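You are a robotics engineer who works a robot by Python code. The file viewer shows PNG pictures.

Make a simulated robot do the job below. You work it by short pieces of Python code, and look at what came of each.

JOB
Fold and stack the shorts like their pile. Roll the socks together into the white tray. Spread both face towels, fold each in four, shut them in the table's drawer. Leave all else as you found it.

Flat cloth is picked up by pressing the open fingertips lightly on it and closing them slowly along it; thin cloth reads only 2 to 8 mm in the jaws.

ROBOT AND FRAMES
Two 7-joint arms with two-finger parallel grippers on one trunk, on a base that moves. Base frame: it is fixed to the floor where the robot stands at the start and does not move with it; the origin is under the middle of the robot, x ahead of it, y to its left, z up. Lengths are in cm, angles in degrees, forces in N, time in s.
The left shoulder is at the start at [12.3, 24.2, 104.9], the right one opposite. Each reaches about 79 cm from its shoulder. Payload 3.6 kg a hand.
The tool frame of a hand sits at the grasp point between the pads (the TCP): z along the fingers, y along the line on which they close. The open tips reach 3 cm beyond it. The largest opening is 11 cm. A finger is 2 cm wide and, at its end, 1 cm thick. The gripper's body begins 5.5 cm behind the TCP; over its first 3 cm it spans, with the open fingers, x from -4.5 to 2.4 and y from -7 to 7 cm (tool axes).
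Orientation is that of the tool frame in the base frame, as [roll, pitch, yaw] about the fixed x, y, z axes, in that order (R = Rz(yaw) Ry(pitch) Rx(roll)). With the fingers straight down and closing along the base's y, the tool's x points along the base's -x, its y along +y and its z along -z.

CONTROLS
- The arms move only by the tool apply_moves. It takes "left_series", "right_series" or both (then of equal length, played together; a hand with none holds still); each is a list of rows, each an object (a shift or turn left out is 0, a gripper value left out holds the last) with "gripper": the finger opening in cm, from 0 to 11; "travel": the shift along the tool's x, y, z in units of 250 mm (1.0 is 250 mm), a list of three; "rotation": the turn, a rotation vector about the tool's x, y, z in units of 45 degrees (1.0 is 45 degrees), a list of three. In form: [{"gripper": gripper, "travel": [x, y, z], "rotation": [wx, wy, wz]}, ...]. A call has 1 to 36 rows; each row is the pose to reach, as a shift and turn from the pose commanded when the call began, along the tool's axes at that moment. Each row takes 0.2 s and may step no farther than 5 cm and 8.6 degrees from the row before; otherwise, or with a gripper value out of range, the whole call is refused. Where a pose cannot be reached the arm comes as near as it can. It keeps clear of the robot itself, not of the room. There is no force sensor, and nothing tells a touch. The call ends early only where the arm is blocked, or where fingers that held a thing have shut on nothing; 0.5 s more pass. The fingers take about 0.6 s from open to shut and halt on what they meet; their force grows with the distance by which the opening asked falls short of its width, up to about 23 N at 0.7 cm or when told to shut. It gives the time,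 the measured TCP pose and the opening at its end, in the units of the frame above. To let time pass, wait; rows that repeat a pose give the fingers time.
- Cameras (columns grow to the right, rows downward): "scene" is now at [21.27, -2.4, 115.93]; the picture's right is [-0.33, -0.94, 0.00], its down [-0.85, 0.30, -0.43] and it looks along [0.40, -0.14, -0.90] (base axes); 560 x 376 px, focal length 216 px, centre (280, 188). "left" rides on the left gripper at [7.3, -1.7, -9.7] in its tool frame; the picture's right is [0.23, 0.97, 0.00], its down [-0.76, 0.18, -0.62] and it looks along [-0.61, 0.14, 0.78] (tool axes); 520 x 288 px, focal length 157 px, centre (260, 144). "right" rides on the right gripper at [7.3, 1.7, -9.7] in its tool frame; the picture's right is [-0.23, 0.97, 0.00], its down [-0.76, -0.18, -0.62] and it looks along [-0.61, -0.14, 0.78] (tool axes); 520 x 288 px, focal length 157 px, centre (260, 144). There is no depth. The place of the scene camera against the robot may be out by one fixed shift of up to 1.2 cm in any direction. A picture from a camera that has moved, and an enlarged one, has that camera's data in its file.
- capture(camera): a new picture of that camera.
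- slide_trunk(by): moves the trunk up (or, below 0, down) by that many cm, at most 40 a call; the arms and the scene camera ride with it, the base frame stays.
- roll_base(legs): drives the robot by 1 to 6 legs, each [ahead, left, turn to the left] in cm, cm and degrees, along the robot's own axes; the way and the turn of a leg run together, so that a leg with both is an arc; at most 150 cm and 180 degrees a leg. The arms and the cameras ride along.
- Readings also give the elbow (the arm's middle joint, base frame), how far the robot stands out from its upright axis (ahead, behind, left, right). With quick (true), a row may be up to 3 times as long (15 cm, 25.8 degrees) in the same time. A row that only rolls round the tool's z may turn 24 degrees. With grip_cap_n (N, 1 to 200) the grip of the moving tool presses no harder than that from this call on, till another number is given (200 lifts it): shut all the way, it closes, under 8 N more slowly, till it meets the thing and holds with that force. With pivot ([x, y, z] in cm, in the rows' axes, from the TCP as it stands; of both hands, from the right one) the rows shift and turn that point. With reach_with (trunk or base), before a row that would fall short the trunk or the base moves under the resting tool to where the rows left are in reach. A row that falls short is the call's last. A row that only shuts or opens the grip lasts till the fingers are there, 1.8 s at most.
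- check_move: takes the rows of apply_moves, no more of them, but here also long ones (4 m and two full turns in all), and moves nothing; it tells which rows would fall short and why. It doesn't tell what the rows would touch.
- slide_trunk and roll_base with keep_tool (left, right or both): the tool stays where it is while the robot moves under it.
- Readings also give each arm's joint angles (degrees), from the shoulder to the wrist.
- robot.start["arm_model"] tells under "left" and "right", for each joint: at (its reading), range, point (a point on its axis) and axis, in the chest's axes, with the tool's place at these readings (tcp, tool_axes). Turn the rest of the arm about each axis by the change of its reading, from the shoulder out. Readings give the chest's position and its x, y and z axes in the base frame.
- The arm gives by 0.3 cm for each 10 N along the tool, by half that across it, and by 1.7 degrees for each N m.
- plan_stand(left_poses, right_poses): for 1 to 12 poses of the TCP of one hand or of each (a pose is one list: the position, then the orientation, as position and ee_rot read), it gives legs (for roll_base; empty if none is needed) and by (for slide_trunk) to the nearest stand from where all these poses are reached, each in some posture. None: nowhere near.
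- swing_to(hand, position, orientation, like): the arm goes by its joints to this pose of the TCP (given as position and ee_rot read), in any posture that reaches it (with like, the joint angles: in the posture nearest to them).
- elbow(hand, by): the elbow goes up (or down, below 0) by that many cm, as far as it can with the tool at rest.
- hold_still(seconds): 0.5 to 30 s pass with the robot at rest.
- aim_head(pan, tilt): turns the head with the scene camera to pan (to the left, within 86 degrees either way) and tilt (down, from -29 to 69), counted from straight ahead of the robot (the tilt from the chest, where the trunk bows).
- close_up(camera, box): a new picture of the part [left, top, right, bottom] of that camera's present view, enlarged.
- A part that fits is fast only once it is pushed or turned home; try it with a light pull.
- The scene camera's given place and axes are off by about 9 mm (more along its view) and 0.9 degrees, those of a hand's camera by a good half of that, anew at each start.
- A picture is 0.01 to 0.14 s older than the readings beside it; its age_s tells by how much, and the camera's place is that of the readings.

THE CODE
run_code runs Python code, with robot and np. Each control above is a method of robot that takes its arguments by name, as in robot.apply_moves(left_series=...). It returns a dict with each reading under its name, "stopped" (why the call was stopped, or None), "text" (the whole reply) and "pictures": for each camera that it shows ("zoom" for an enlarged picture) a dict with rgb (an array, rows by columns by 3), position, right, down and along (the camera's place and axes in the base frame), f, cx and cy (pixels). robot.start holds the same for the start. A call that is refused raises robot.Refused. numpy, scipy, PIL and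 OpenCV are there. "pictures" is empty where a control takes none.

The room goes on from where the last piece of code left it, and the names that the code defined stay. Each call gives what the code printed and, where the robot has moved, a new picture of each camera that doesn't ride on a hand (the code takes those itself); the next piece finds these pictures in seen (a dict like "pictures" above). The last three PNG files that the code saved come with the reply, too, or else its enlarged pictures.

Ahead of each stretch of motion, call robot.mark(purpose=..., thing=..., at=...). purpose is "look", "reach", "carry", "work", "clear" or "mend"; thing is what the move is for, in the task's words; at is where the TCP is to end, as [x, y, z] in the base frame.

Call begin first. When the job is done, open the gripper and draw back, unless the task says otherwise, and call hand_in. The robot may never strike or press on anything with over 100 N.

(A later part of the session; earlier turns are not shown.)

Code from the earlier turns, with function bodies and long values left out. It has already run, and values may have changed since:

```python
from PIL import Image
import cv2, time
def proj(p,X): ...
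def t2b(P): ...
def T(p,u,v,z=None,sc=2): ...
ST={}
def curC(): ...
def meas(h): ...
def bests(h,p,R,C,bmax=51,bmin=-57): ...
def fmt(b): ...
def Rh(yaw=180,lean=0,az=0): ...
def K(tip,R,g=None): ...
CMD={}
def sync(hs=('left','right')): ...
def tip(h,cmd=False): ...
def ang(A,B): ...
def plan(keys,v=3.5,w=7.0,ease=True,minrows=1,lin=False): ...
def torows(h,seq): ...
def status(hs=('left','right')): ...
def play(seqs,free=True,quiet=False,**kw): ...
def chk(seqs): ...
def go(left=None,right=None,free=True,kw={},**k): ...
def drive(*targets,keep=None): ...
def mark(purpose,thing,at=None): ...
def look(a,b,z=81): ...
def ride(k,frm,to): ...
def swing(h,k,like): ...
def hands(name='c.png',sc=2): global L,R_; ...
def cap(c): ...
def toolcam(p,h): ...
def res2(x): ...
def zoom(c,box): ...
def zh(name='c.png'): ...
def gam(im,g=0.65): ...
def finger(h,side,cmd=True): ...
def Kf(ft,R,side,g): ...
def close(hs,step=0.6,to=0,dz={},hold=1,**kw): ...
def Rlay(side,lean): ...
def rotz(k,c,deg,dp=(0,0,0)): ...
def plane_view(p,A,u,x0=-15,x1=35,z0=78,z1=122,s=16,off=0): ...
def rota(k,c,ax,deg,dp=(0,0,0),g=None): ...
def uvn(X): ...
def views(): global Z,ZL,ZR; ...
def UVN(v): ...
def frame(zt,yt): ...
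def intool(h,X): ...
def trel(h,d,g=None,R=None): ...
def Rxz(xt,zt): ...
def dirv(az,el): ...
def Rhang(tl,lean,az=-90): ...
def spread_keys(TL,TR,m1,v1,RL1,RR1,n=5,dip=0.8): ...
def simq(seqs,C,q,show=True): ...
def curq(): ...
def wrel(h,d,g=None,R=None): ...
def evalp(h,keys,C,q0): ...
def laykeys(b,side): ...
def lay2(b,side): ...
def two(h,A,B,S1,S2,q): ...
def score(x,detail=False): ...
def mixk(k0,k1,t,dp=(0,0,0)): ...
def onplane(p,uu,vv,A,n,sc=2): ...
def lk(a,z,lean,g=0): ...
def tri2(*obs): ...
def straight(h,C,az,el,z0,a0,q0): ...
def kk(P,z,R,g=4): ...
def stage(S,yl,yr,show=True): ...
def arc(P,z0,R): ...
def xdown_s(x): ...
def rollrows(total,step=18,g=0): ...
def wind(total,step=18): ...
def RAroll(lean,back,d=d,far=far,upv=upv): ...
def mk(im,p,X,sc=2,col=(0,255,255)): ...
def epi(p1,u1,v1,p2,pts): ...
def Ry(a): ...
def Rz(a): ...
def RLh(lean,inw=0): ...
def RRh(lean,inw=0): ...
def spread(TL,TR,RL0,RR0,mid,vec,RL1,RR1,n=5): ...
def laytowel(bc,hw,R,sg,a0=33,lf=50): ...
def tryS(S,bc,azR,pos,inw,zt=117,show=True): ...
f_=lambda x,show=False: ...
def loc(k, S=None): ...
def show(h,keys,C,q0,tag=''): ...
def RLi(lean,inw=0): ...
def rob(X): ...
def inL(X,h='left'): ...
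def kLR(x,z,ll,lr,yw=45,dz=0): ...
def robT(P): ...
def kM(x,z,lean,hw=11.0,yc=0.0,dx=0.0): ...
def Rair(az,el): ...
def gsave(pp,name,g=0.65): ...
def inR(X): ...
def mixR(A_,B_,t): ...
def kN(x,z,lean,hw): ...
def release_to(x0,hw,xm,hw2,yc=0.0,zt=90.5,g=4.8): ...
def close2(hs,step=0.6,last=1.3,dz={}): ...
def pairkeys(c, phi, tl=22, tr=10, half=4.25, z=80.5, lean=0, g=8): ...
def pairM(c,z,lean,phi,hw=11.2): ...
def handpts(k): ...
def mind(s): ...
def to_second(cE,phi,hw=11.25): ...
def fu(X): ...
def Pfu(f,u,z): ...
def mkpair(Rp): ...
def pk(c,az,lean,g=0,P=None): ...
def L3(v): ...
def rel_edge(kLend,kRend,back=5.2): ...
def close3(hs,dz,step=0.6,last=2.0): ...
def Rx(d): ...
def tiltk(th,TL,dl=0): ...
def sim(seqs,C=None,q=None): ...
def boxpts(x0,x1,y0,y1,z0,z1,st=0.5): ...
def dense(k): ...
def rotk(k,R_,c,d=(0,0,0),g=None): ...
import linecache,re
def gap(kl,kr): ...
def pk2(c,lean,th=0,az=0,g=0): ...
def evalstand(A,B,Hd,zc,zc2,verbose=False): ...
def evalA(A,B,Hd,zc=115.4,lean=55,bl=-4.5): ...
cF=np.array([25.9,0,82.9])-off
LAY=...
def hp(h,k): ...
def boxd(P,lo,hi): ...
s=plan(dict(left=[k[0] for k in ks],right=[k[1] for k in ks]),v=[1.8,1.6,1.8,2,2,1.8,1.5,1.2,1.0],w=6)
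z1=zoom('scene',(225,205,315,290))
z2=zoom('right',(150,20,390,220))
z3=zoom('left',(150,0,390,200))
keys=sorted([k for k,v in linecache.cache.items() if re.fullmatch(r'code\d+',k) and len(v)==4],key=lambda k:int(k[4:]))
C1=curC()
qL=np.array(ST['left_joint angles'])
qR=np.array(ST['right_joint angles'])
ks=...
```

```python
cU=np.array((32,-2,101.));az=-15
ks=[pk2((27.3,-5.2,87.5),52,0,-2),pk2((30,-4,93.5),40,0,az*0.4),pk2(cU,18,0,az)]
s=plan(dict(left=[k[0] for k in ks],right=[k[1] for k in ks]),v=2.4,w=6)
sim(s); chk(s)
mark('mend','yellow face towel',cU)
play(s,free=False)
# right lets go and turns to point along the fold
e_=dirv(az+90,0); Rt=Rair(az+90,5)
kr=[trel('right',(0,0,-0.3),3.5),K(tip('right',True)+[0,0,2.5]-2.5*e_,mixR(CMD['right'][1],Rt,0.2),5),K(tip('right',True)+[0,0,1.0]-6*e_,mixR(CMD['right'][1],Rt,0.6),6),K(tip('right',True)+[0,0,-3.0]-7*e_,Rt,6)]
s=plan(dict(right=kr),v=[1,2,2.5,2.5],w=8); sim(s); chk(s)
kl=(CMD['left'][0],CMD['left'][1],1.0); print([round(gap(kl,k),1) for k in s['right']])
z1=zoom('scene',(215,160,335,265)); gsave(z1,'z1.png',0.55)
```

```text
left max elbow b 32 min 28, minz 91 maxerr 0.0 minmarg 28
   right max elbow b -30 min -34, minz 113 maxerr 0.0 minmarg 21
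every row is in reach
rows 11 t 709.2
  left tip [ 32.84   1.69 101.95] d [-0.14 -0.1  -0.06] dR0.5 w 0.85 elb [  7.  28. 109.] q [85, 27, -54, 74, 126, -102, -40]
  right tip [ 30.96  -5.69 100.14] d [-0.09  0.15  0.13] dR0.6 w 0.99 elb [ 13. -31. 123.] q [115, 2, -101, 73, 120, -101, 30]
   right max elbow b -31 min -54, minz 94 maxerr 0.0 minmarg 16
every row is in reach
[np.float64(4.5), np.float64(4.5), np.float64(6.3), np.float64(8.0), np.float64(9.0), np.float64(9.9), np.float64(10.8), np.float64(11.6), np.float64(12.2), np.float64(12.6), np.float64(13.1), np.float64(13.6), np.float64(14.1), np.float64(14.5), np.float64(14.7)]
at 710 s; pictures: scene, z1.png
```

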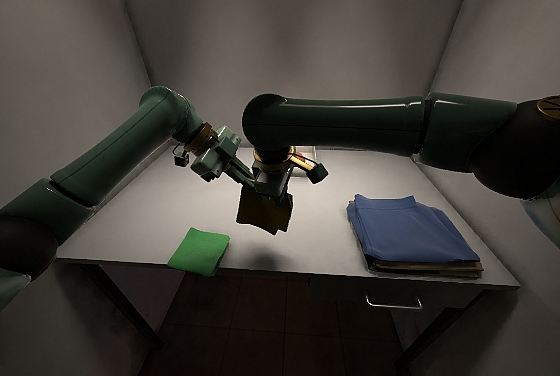

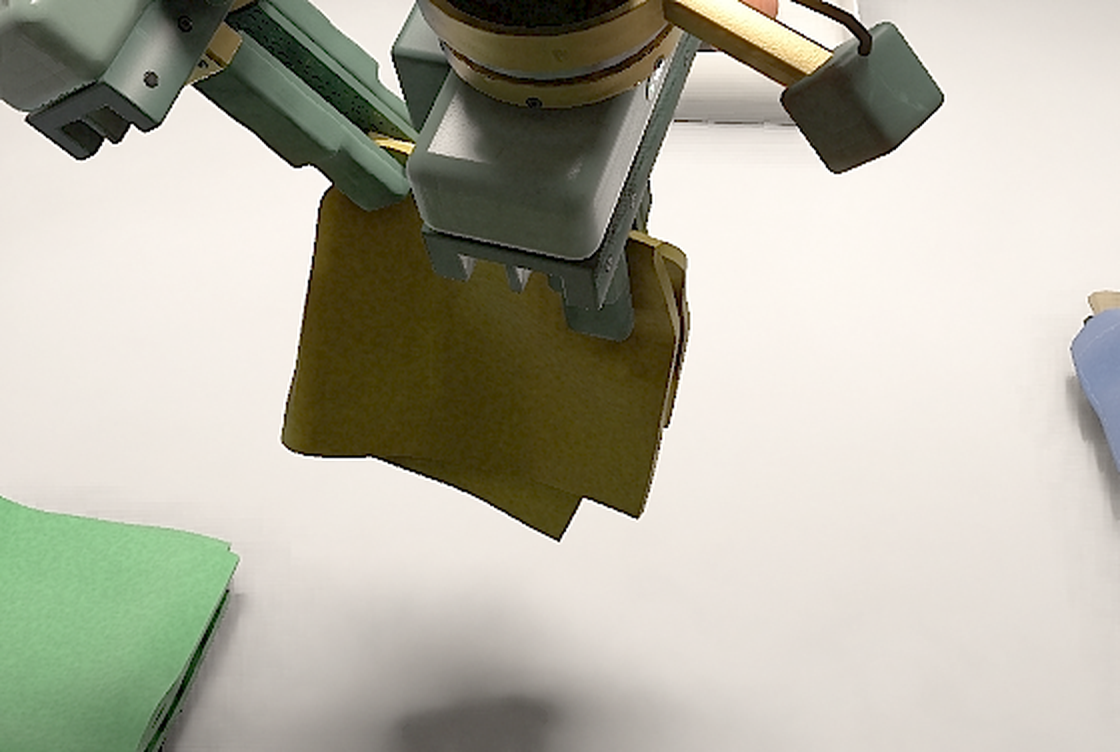

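```python
z3=zoom('left',(190,40,310,160)); gsave(z3,'z3.png',0.6)
z5=zoom('scene',(235,170,275,200)); gsave(z5,'z5.png',0.55)
z2=zoom('right',(190,40,350,200)); gsave(z2,'z2.png',0.6)
```

```text
at 710 s; pictures: z3.png, z5.png, z2.png
```

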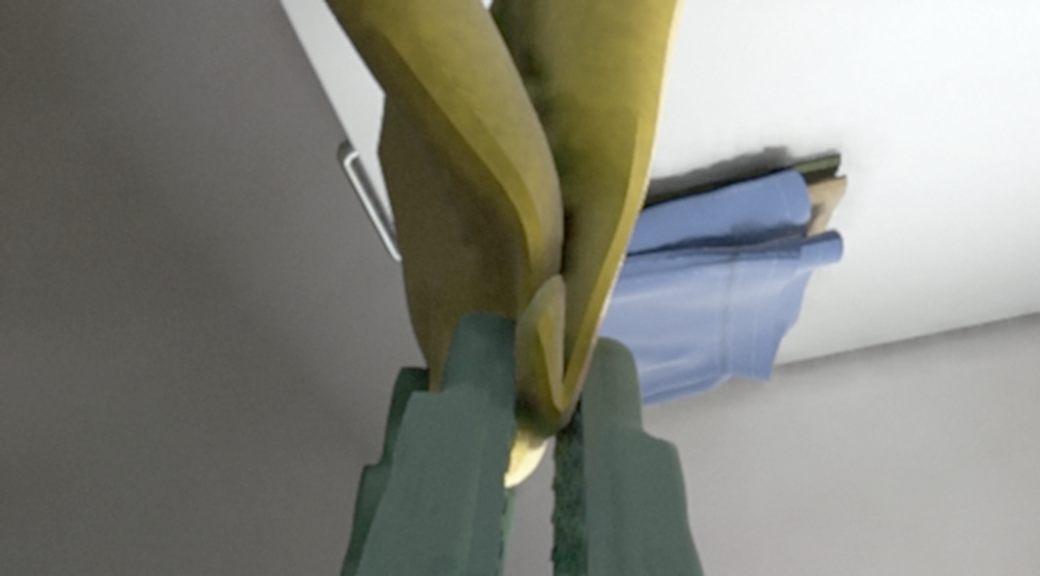

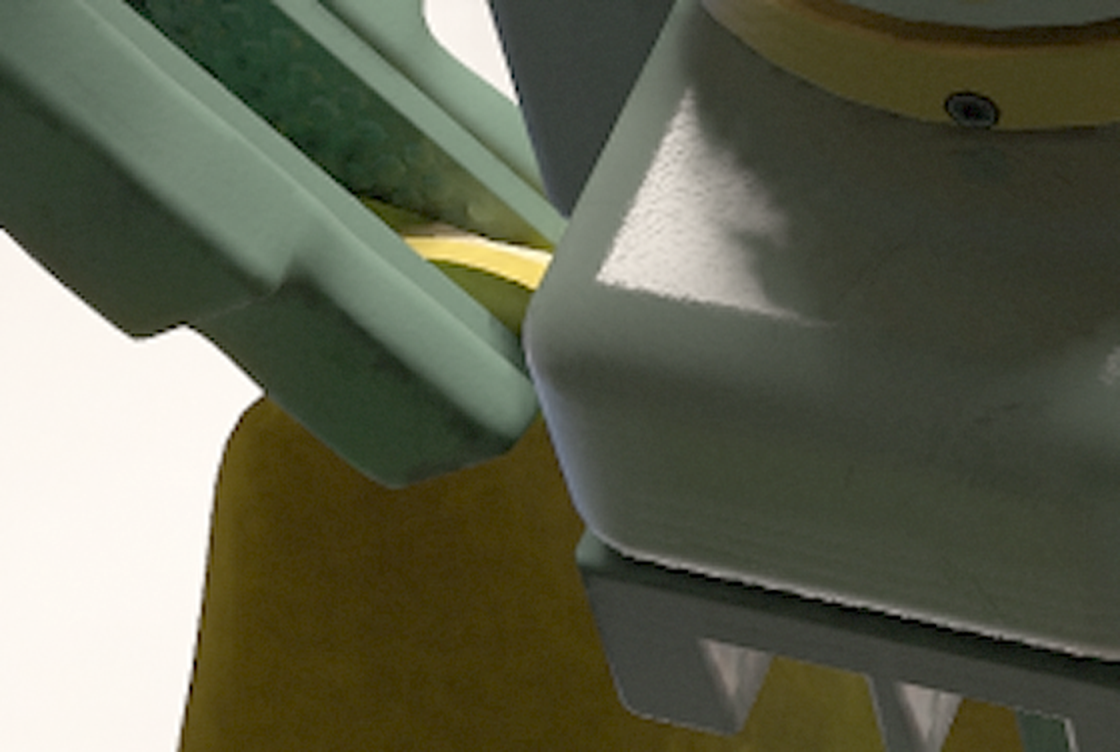

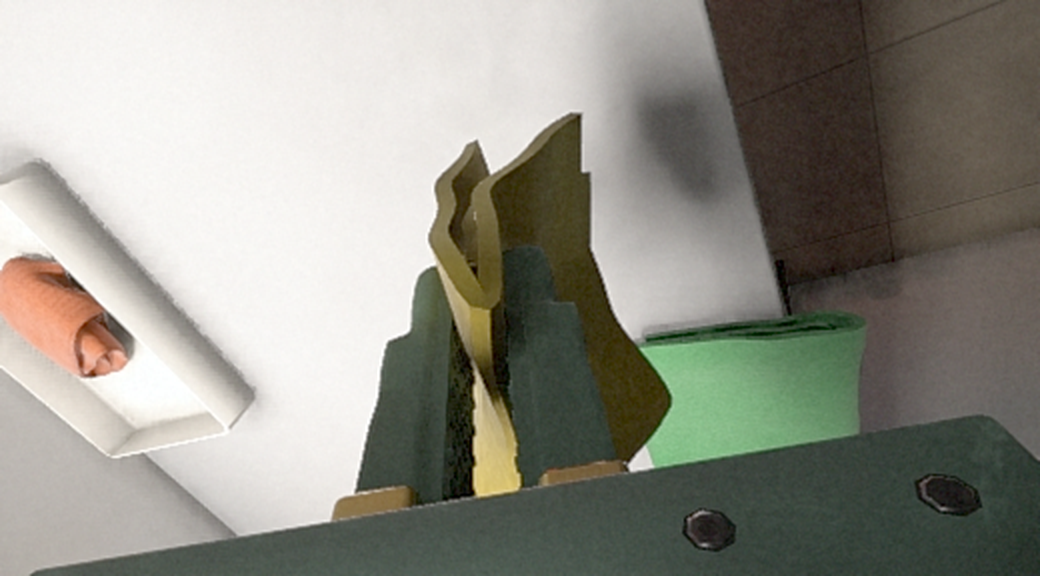

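```python
mark('mend','yellow face towel',kr[-1][0])
play(s,free=False)
z1=zoom('scene',(215,160,335,265)); gsave(z1,'z1.png',0.5)
z2=zoom('right',(170,20,370,200)); gsave(z2,'z2.png',0.6)
status(['left'])
```

```text
rows 15 t 713.1
  right tip [ 29.23 -12.63  97.04] d [ 0.01 -0.02  0.04] dR0.2 w 5.92 elb [ -1. -49.  94.] q [41, 35, -39, 93, 145, -44, -73]
  left tip [ 32.92   1.8  102.05] d [-0.04 -0.01  0.06] dR0.3 w 0.85 elb [  7.  28. 109.] q [85, 27, -54, 73, 126, -103, -40]
at 713 s; pictures: scene, z1.png, z2.png
```

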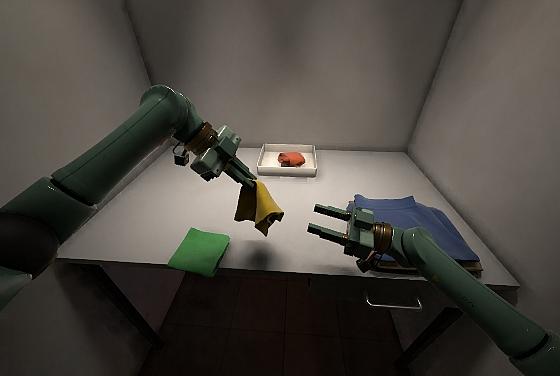

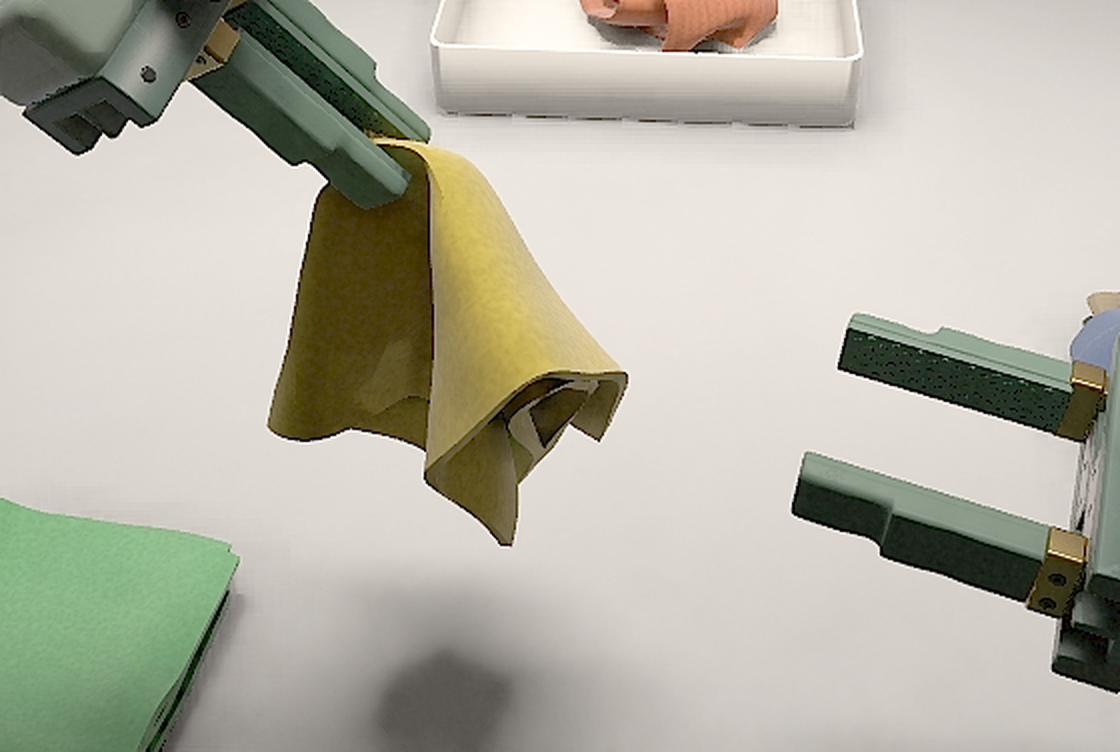

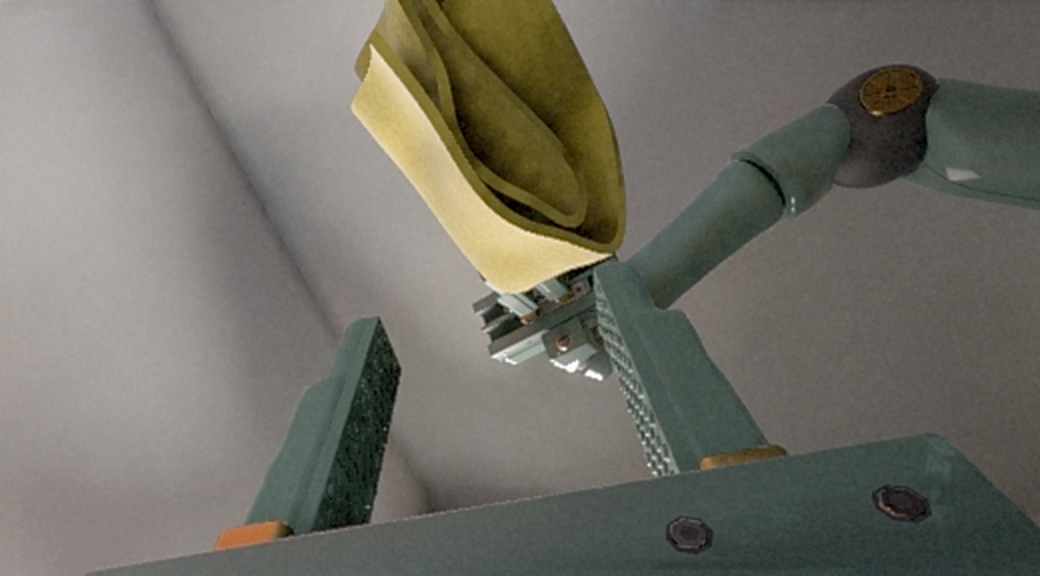

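```python
z1=zoom('scene',(252,198,292,240)); gsave(z1,'z1.png',0.4)
z2=zoom('right',(200,0,330,115)); gsave(z2,'z2.png',0.6)
z3=zoom('left',(120,0,360,160)); gsave(z3,'z3.png',0.6)
```

```text
at 714 s; pictures: z1.png, z2.png, z3.png
```

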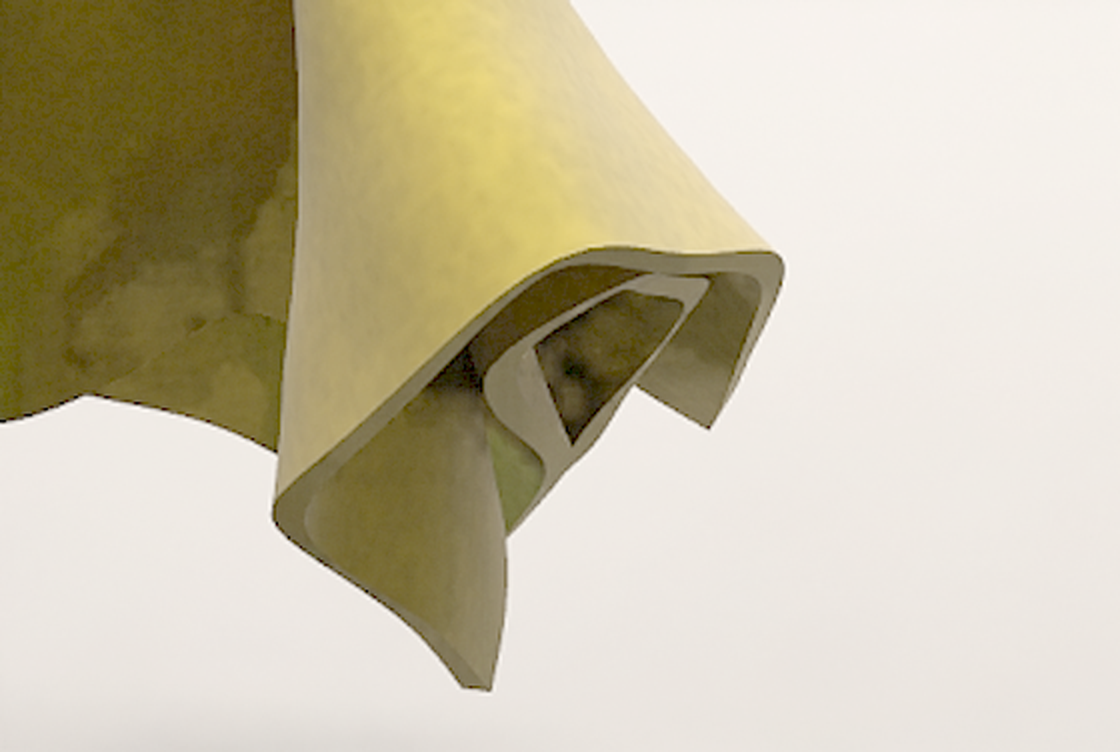

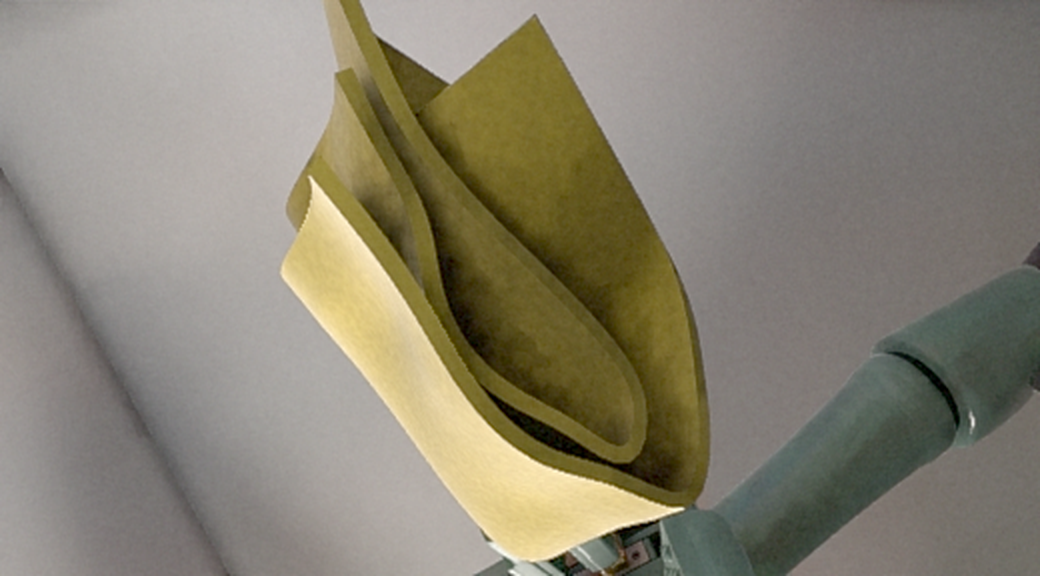

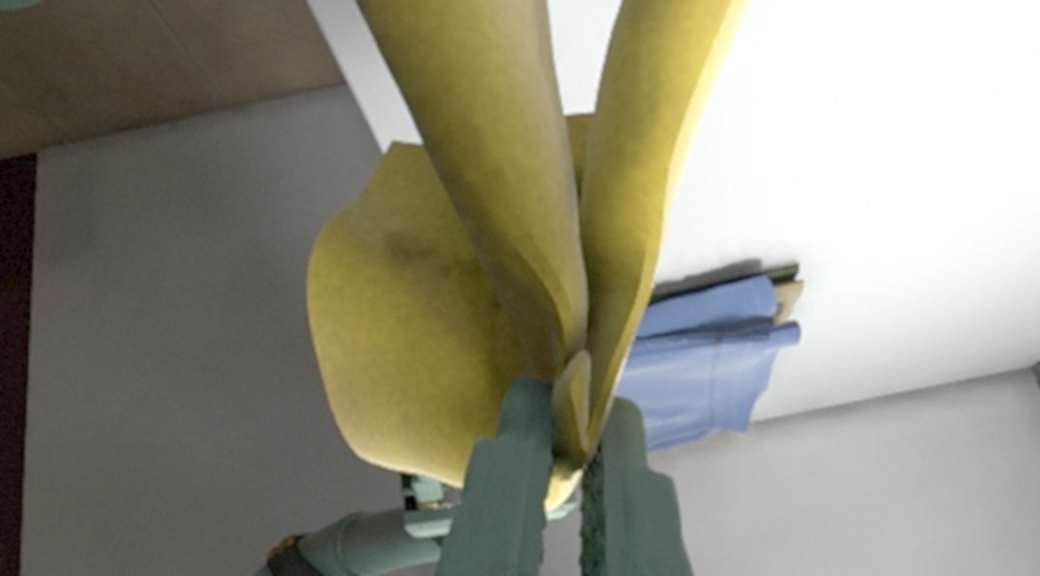

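```python
def dens_poly(P,n=12):
    P=np.array(P,float); return np.vstack([np.linspace(P[i],P[i+1],n,endpoint=False) for i in range(len(P)-1)]+[P[-1:]])
def match(pa,PA,pb,PB,tol=0.25):
    PBd=dens_poly(PB)
    for uv in PA:
        r=[tri2((pa,uv[0],uv[1]),(pb,q[0],q[1])) for q in PBd]; e=np.array([x[1].max() for x in r])
        idx=[i for i in range(len(e)) if e[i]<tol and e[i]<=e[max(0,i-5):i+6].min()]
        seen_=[]; 
        for i in idx:
            if not seen_ or i-seen_[-1]>5: seen_.append(i)
        print(uv,[(PBd[i].round(0).tolist(),r[i][0].round(1).tolist(),float(e[i])) for i in seen_])
print('ridge',tri2((z1,275,515),(z2,695,505)),'near corner',tri2((z1,490,690),(z2,533,15)),'far corner',tri2((z1,710,428),(z2,316,165)))
inner2=[(345,72),(385,145),(420,210),(436,280),(460,345),(500,385),(560,420),(625,457),(640,420),(625,365),(560,295),(480,210),(420,140),(380,70)]
inner1=[(507,533),(570,460),(640,375),(690,310),(705,282),(640,282),(560,318),(510,360),(497,390),(520,425),(552,465),(520,520)]
match(z2,inner2,z1,inner1)
print('left tip',tip('left'))
```

```text
ridge (array([24.95, -1.95, 99.92]), array([2.03, 2.03])) near corner (array([28.93, -2.66, 89.74]), array([0.02, 0.02])) far corner (array([33.22, -5.46, 90.88]), array([0.06, 0.06]))
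(345, 72) [([554.0, 478.0], [33.0, -3.1, 89.7], 0.01), ([547.0, 474.0], [33.1, -3.0, 89.8], 0.02)]
(385, 145) [([582.0, 446.0], [32.4, -3.6, 91.1], 0.02), ([516.0, 419.0], [32.8, -2.6, 91.2], 0.01)]
(420, 210) [([605.0, 418.0], [31.8, -4.1, 92.3], 0.01), ([506.0, 370.0], [32.4, -2.6, 92.6], 0.0)]
(436, 280) [([648.0, 364.0], [31.6, -4.7, 93.6], 0.01), ([560.0, 318.0], [32.1, -3.4, 93.9], 0.0)]
(460, 345) [([686.0, 315.0], [31.3, -5.3, 94.9], 0.0), ([633.0, 285.0], [31.5, -4.5, 95.2], 0.01)]
(500, 385) [([694.0, 303.0], [30.5, -5.4, 95.9], 0.0), ([656.0, 282.0], [30.6, -4.9, 96.1], 0.0)]
(560, 420) [([686.0, 315.0], [29.2, -5.5, 96.9], 0.02), ([633.0, 285.0], [29.4, -4.8, 97.2], 0.01)]
(625, 457) [([678.0, 326.0], [27.8, -5.5, 98.0], 0.0), ([620.0, 291.0], [27.9, -4.7, 98.4], 0.02)]
(640, 420) [([634.0, 382.0], [27.4, -4.9, 97.4], 0.0), ([539.0, 336.0], [27.5, -3.7, 97.9], 0.0)]
(625, 365) [([593.0, 432.0], [27.6, -4.4, 96.2], 0.02), ([499.0, 385.0], [27.9, -3.2, 96.7], 0.01)]
(560, 295) [([582.0, 446.0], [29.0, -4.1, 94.6], 0.01), ([514.0, 416.0], [29.2, -3.1, 94.8], 0.0)]
(480, 210) [([570.0, 460.0], [30.6, -3.7, 92.7], 0.01), ([539.0, 448.0], [30.7, -3.2, 92.7], 0.0)]
(420, 140) [([554.0, 478.0], [31.7, -3.3, 91.2], 0.01), ([547.0, 474.0], [31.7, -3.2, 91.2], 0.0)]
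(380, 70) [([533.0, 503.0], [32.4, -2.9, 89.9], 0.02), ([531.0, 502.0], [32.4, -2.8, 89.9], 0.02)]
left tip [ 32.92   1.8  102.05]
at 714 s; pictures: none, as the robot has not moved
```

```python
dzU=7.0
Pin=np.array([29.2,-4.05,96.0+dzU])
d_=dirv(61,29); l_=np.array([-0.49,-0.08,0.87]); l_-=d_*(l_@d_); l_/=np.linalg.norm(l_)
Rthin=Rxz(-l_,d_); print(Rthin.round(2))
gI=6.0
def kin(P,R_,g=gI): return K(np.asarray(P)-R_[:,1]*(g/2+0.5),R_,g)
kpre=kin(Pin-2.0*d_,Rthin)
kmid=mixk((CMD['right'][0],CMD['right'][1],6),kpre,0.6,(0,-1.5,0))
kL=wrel('left',(0,0,dzU),0)
s=plan(dict(left=[wrel('left',(0,0,dzU*0.85),0),kL],right=[kmid,kpre]),v=2.2,w=7); sim(s); chk(s)
print([round(float(hp('right',k)[:,2].min()),1) for k in s['right']])
kin1=kin(Pin+3.5*d_,Rthin); kroll=kin(Pin+4*d_,Rthin@Rz(-90))
q=evalp('right',[kmid,kpre],curC(),ST['right_joint angles'])['q']; print(q.round(0))
show('right',[kin1,kin(Pin+4*d_,Rthin@Rz(-45)),kroll],curC(),q)
print('gaps',[round(gap((kL[0],kL[1],1.0),k),1) for k in (kpre,kin1,kin(Pin+4*d_,Rthin@Rz(-45)),kroll)])
```

```text
[[ 0.56 -0.71  0.42]
 [ 0.2   0.61  0.76]
 [-0.8  -0.34  0.48]]
   left max elbow b 28 min 27, minz 110 maxerr 0.0 minmarg 30
   right max elbow b -36 min -49, minz 87 maxerr 0.0 minmarg 19
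every row is in reach
[85.8, 85.8, 85.8, 85.9, 86.0, 86.2, 86.5, 86.6]
[  30.    6.  -20.   91.  140.  -41. -114.]
    right 0 err0.0 marg25 elb [ -1. -33.  88.] b[-34,-33] [  37.    2.  -23.   85.  136.  -37. -114.]
    right 1 err0.0 marg20 elb [ -3. -30.  88.] b[-32,-30] [  33.   -3.  -18.   92.  120.  -39. -146.]
    right 2 err1.8 marg3 elb [ -7. -23.  88.] b[-30,-23] [  26.  -19.   -5.  101.   96.  -58. -169.]
gaps [np.float64(10.0), np.float64(4.7), np.float64(4.2), np.float64(4.4)]
at 714 s; pictures: scene
```

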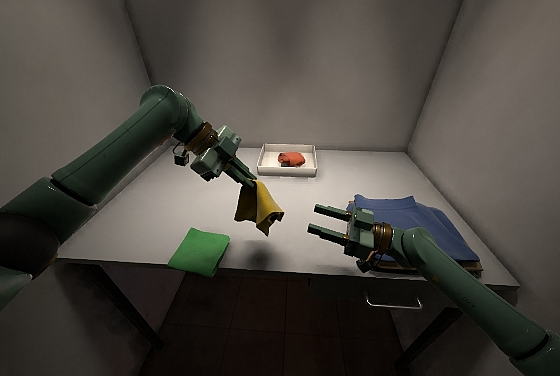

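```python
def kin(P,R_,g=gI): return K(np.asarray(P)+R_[:,1]*(g/2+0.5),R_,g)
kpre=kin(Pin-2.0*d_,Rthin)
kmid=mixk((CMD['right'][0],CMD['right'][1],6),kpre,0.6,(0,-1.5,0))
s=plan(dict(left=[wrel('left',(0,0,dzU*0.85),0),kL],right=[kmid,kpre]),v=2.2,w=7); sim(s)
print([round(float(hp('right',k)[:,2].min()),1) for k in s['right']])
kin1=kin(Pin+3.5*d_,Rthin); kroll=kin(Pin+4*d_,Rthin@Rz(90))
q=evalp('right',[kmid,kpre],curC(),ST['right_joint angles'])['q']; print(q.round(0))
show('right',[kin1,kin(Pin+4*d_,Rthin@Rz(45)),kroll],curC(),q)
print('gaps',[round(gap((kL[0],kL[1],1.0),k),1) for k in (kpre,kin1,kin(Pin+4*d_,Rthin@Rz(45)),kroll)])
r=robot.check_move(**{h+'_series':torows(h,x) for h,x in s.items()}); print(r['text'][:300])
if 'every row is in reach' in r['text']:
    mark('mend','yellow face towel',kpre[0]); play(s,free=False)
    z1=zoom('scene',(245,165,305,225)); gsave(z1,'z1.png',0.4)
    z2=zoom('right',(150,20,310,170)); gsave(z2,'z2.png',0.6)
```

```text
left max elbow b 28 min 27, minz 110 maxerr 0.0 minmarg 30
   right max elbow b -33 min -49, minz 85 maxerr 0.0 minmarg 19
[85.7, 85.3, 84.9, 84.6, 84.4, 84.3, 84.2, 84.2]
[  22.    2.  -23.   96.  135.  -39. -119.]
    right 0 err0.0 marg20 elb [ -5. -30.  87.] b[-32,-30] [  29.   -3.  -26.   90.  132.  -34. -119.]
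    right 1 err0.0 marg19 elb [ -3. -35.  88.] b[-35,-31] [ 34.   7. -36.  96. 145. -21. -85.]
    right 2 err0.0 marg2 elb [ -0. -38.  89.] b[-38,-36] [ 40.  13. -40.  97. 162. -17. -51.]
gaps [np.float64(10.0), np.float64(4.7), np.float64(4.2), np.float64(4.4)]
every row is in reach
rows 8 t 716.3
  left tip [ 32.94   1.84 109.02] d [-0.02  0.03  0.03] dR0.3 w 0.85 elb [  8.  27. 114.] q [94, 25, -55, 69, 134, -110, -35]
  right tip [ 25.76  -3.45 100.82] d [-0.11 -0.02 -0.  ] dR0.2 w 5.92 elb [ -9. -33.  85.] q [21, 2, -23, 96, 134, -38, -119]
at 717 s; pictures: scene, z1.png, z2.png
```

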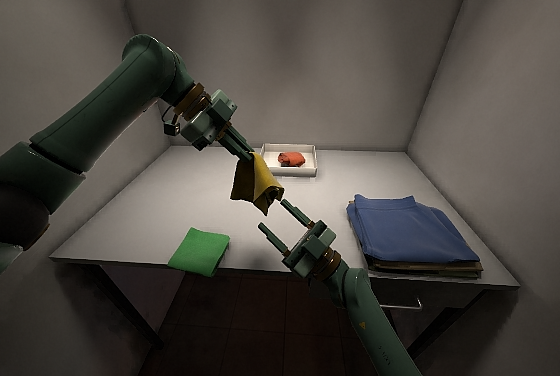

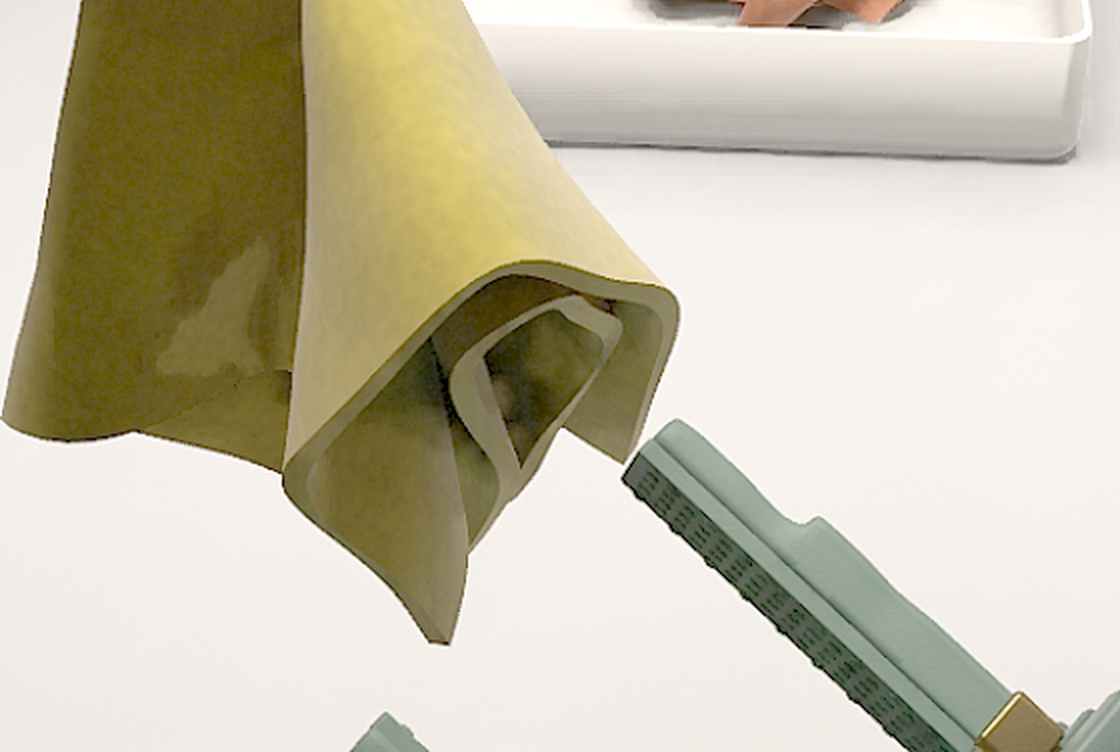

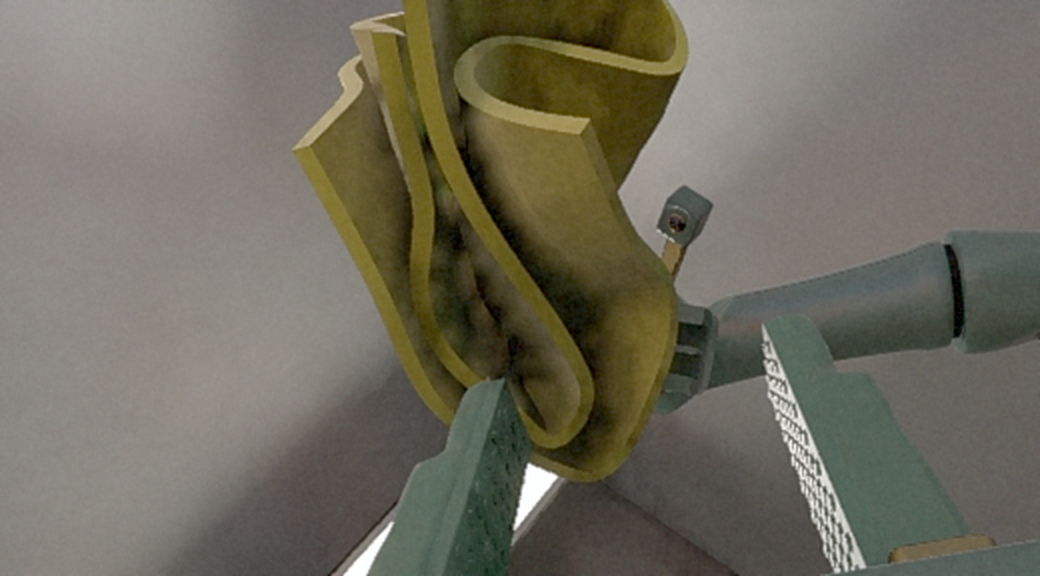

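```python
status()
z1=zoom('scene',(245,165,305,225)); z2=zoom('right',(150,20,310,170))
def draw(p,polys,name,g=0.5):
    im=(255*(np.asarray(p['rgb'])/255.)**g).astype(np.uint8); im=cv2.resize(im,None,fx=2,fy=2,interpolation=cv2.INTER_CUBIC)
    for P,col in polys:
        uv=np.array([proj(p,t2b(x))*2 for x in P]).round().astype(np.int32); cv2.polylines(im,[uv],True,col,1,cv2.LINE_AA)
    Image.fromarray(im).save(name)
pm,Rm=meas('right')[:2]
def tiprect(adv,dx=0,dy=0): return [pm+Rm@np.array([x+dx,y+dy,3+adv]) for x,y in ((-1,-3),(1,-3),(1,-4),(-1,-4))]
pol=[(tiprect(0),(255,0,0)),(tiprect(2),(0,0,255))]
draw(z1,pol,'z1.png',0.4); draw(z2,pol,'z2.png',0.6)
```

```text
left tip [ 32.94   1.84 109.02] d [-0.02  0.03  0.03] dR0.3 w 0.85 elb [  8.  27. 114.] q [94, 25, -55, 69, 134, -110, -35]
  right tip [ 25.76  -3.45 100.82] d [-0.11 -0.02 -0.  ] dR0.2 w 5.92 elb [ -9. -33.  85.] q [21, 2, -23, 96, 134, -38, -119]
at 717 s; pictures: z1.png, z2.png
```

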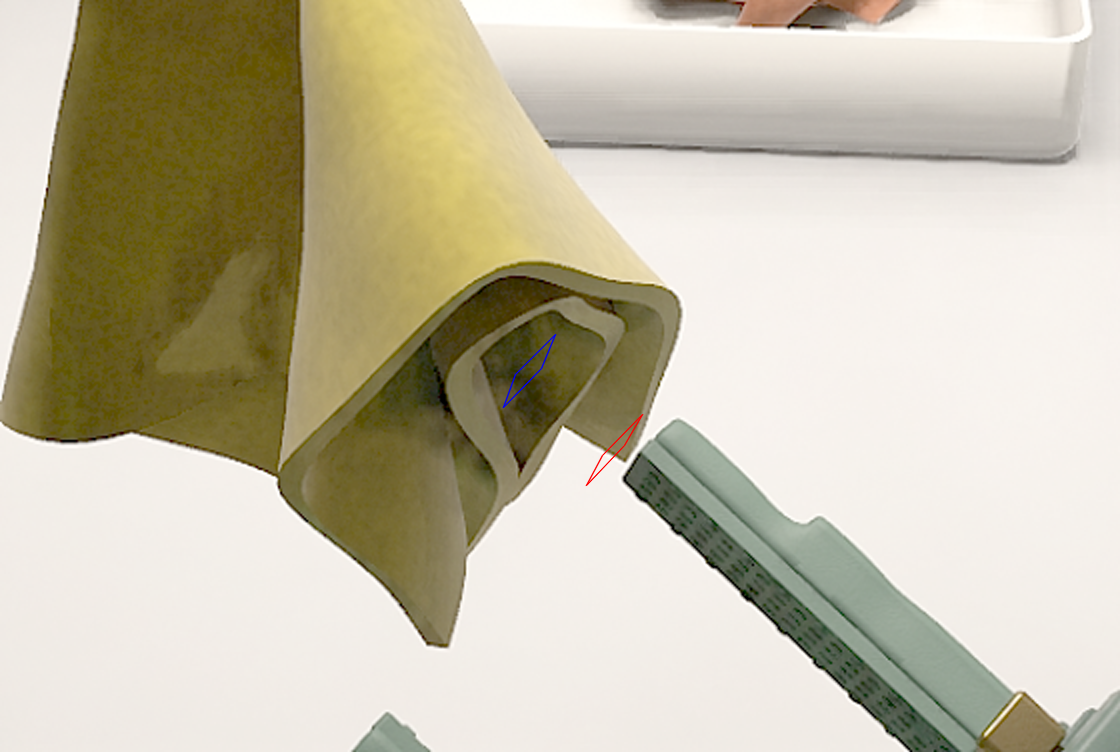

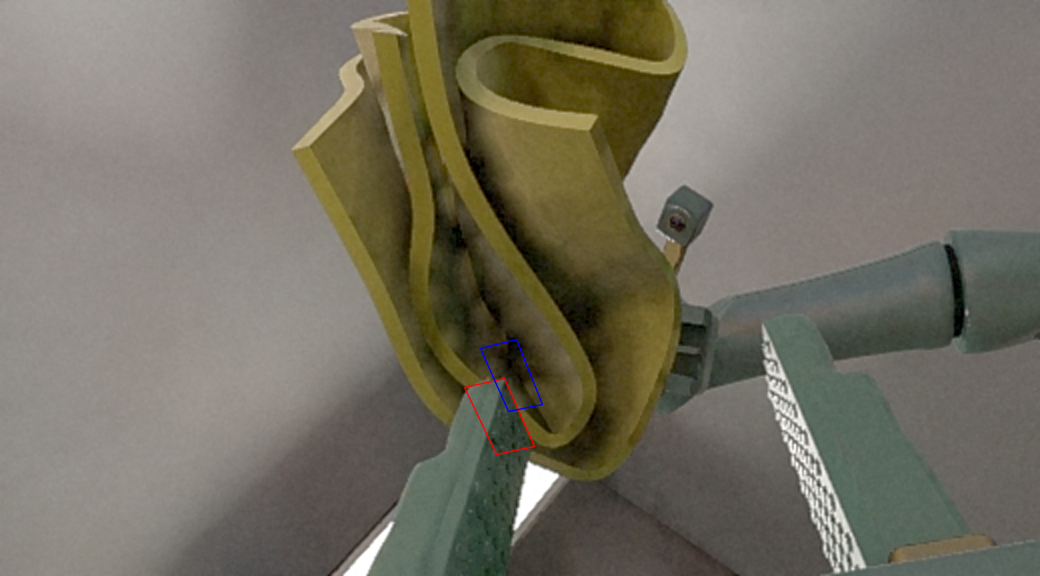

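```python
ks=[trel('right',(0.6,0.1,2.0)),trel('right',(0.45,0.1,4.2)),trel('right',(0.0,0.1,6.5))]
s=plan(dict(right=ks),v=1.1,w=5)
mark('mend','yellow face towel',ks[-1][0]); play(s,free=False)
z1=zoom('scene',(230,155,305,225)); gsave(z1,'z1.png',0.4)
z2=zoom('right',(130,0,330,190)); gsave(z2,'z2.png',0.6)
```

```text
rows 8 t 718.7
  right tip [ 28.5    1.68 103.98] d [-0.05  0.08  0.04] dR0.2 w 5.92 elb [ -5. -30.  87.] q [30, -4, -26, 90, 129, -33, -118]
at 719 s; pictures: scene, z1.png, z2.png
```

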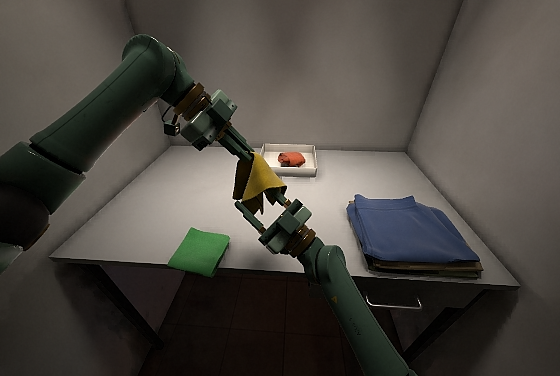

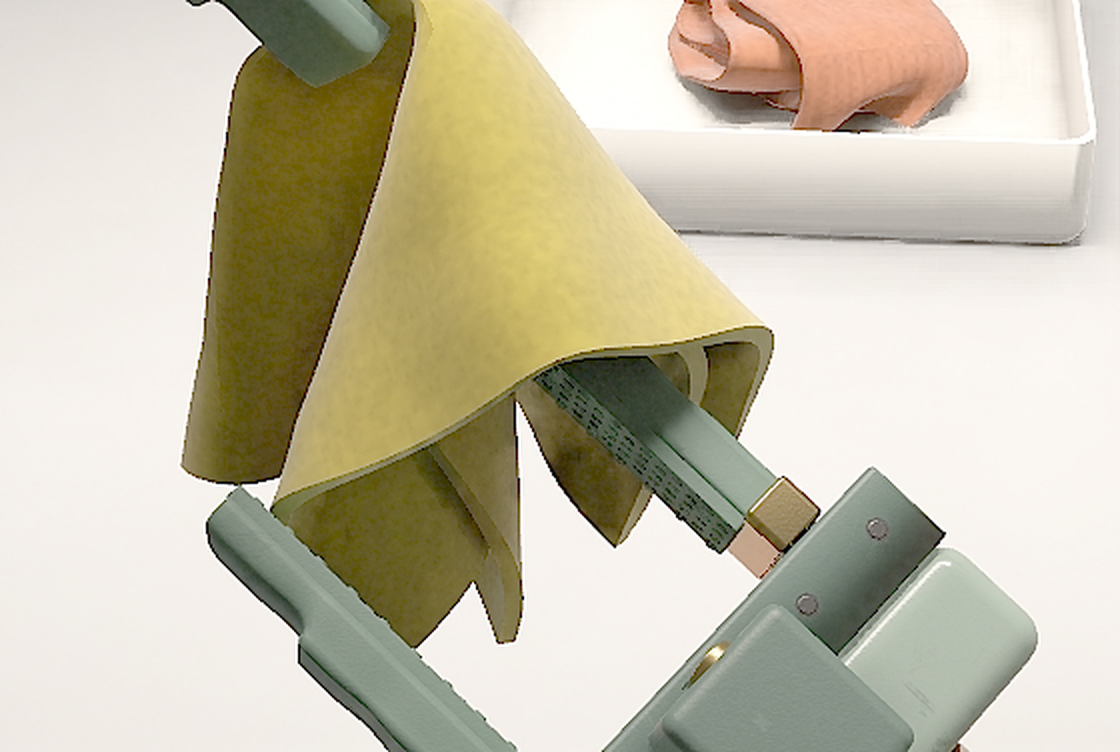

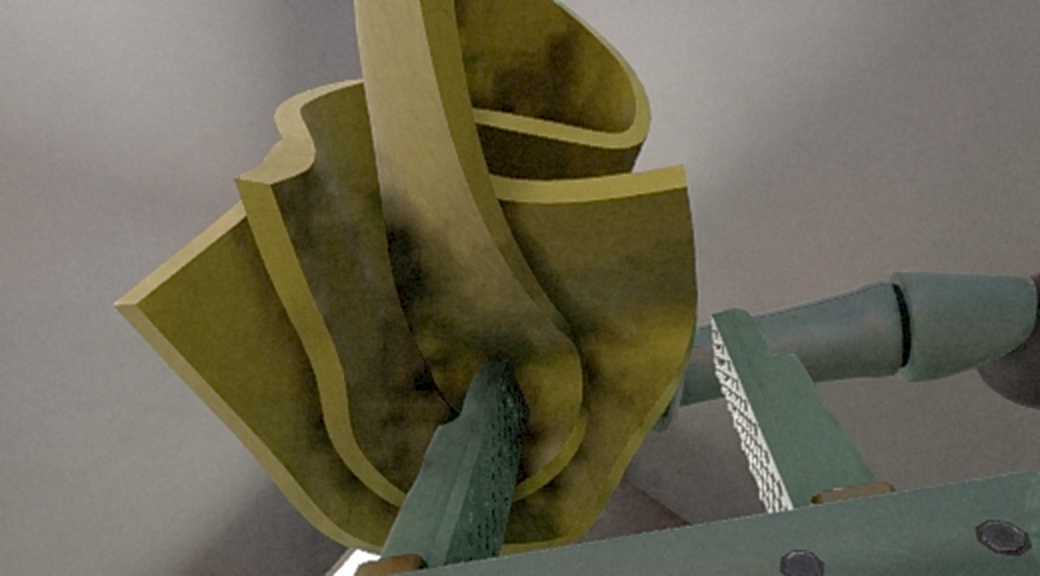

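```python
R0_=CMD['right'][1].copy(); Pf=tip('right',True)-R0_[:,1]*3.5
u_=R0_@Rz(75)[:,1]
ks=[kin(Pf+0.3*u_*t,R0_@Rz(75*t),6+1.2*min(1,2*t)) for t in (0.2,0.4,0.6,0.8,1.0)]
s=plan(dict(right=ks),v=2,w=8); sim(s)
kl=(CMD['left'][0],CMD['left'][1],1.0); print([round(gap(kl,k),1) for k in s['right']])
print([round(float(hp('right',k)[:,2].min()),1) for k in s['right']])
r=robot.check_move(right_series=torows('right',s['right'])); print(r['text'][:300])
if 'every row is in reach' in r['text']:
    play(s,free=False)
    z1=zoom('scene',(220,150,305,230)); gsave(z1,'z1.png',0.4)
    z2=zoom('right',(110,0,350,200)); gsave(z2,'z2.png',0.6)
```

```text
right max elbow b -30 min -37, minz 87 maxerr 0.0 minmarg 8
[np.float64(3.7), np.float64(3.7), np.float64(3.7), np.float64(3.7), np.float64(3.7), np.float64(3.7), np.float64(3.7), np.float64(3.7), np.float64(3.8), np.float64(3.8), np.float64(3.8)]
[87.5, 87.9, 88.5, 89.3, 89.8, 90.6, 91.5, 92.5, 93.6, 94.5, 94.7]
every row is in reach
rows 11 t 722.0
  right tip [ 27.75  -0.63 108.2 ] d [-0.1   0.06  0.02] dR0.1 w 7.11 elb [ -2. -36.  88.] q [36, 8, -36, 99, 140, -18, -48]
at 722 s; pictures: scene, z1.png, z2.png
```

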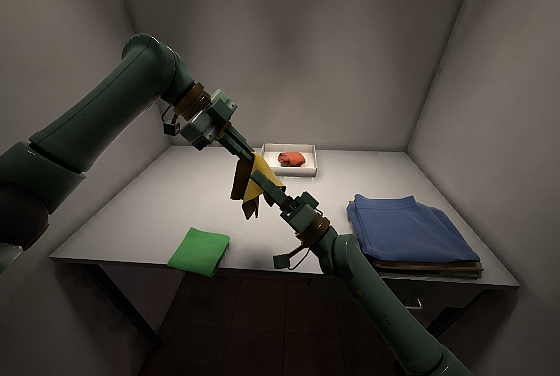

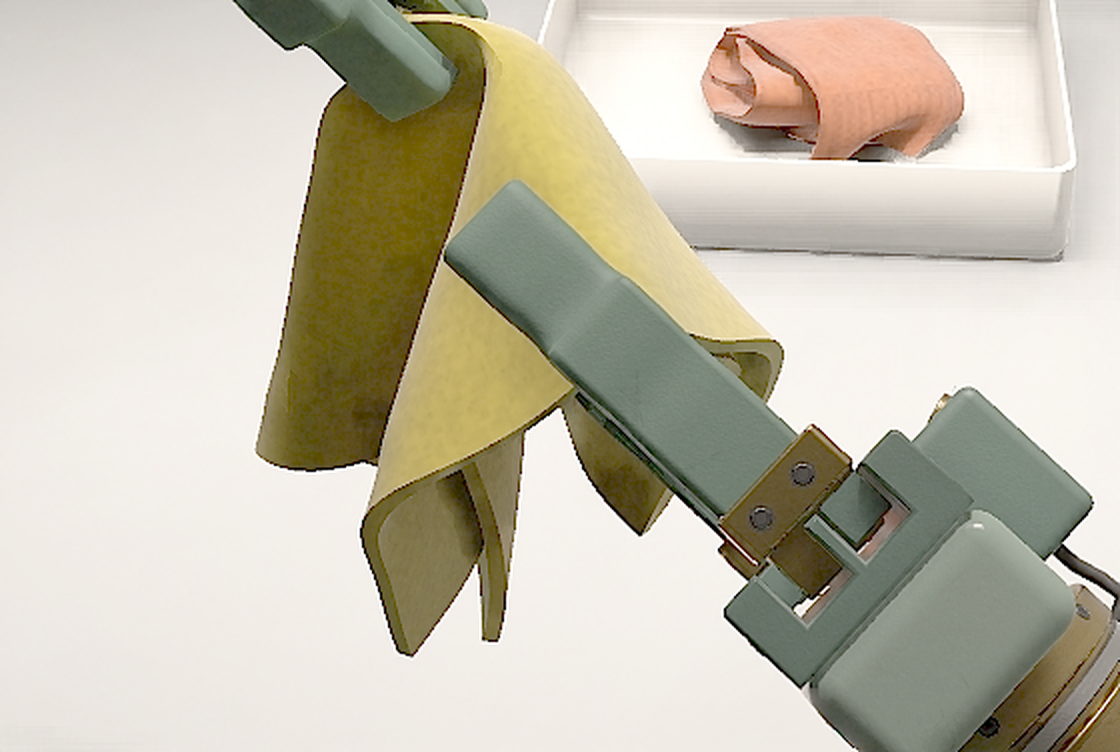

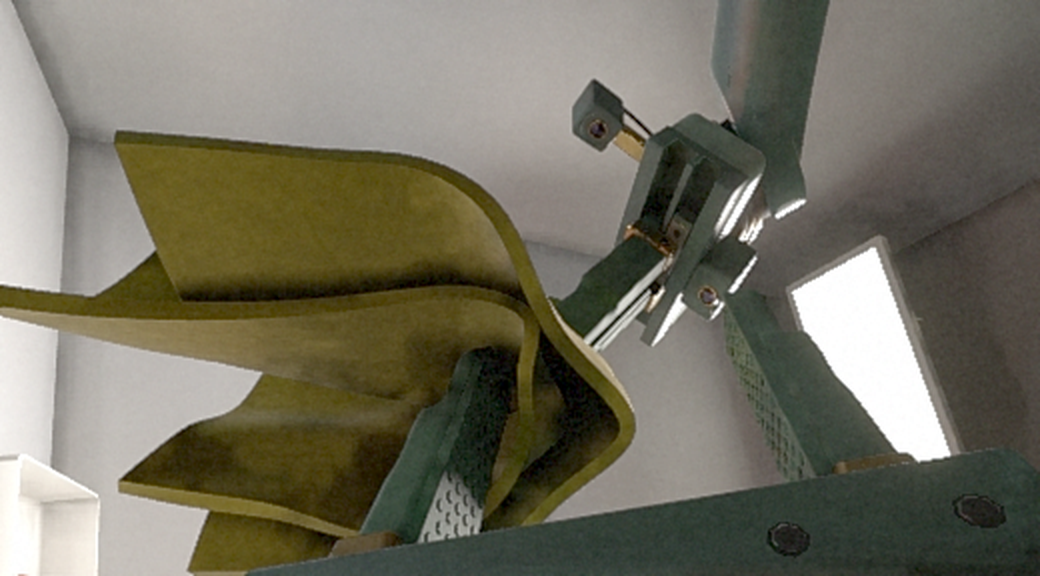

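```python
gs=[6.2,5.2,4.2,3.3,2.5,1.8,0,0]
s=dict(right=[trel('right',(0,-0.6*min(1,(i+1)/5),0),g) for i,g in enumerate(gs)])
play(s,free=False)
z1=zoom('scene',(220,150,305,230)); gsave(z1,'z1.png',0.4)
z2=zoom('right',(110,0,350,200)); gsave(z2,'z2.png',0.6)
z3=zoom('left',(120,0,360,160)); gsave(z3,'z3.png',0.6)
```

```text
rows 8 t 724.8
  right tip [ 28.21  -0.7  107.83] d [-0.07 -0.03  0.07] dR0.1 w 0.58 elb [ -2. -36.  88.] q [36, 8, -36, 98, 140, -19, -48]
at 725 s; pictures: scene, z1.png, z2.png, z3.png
```

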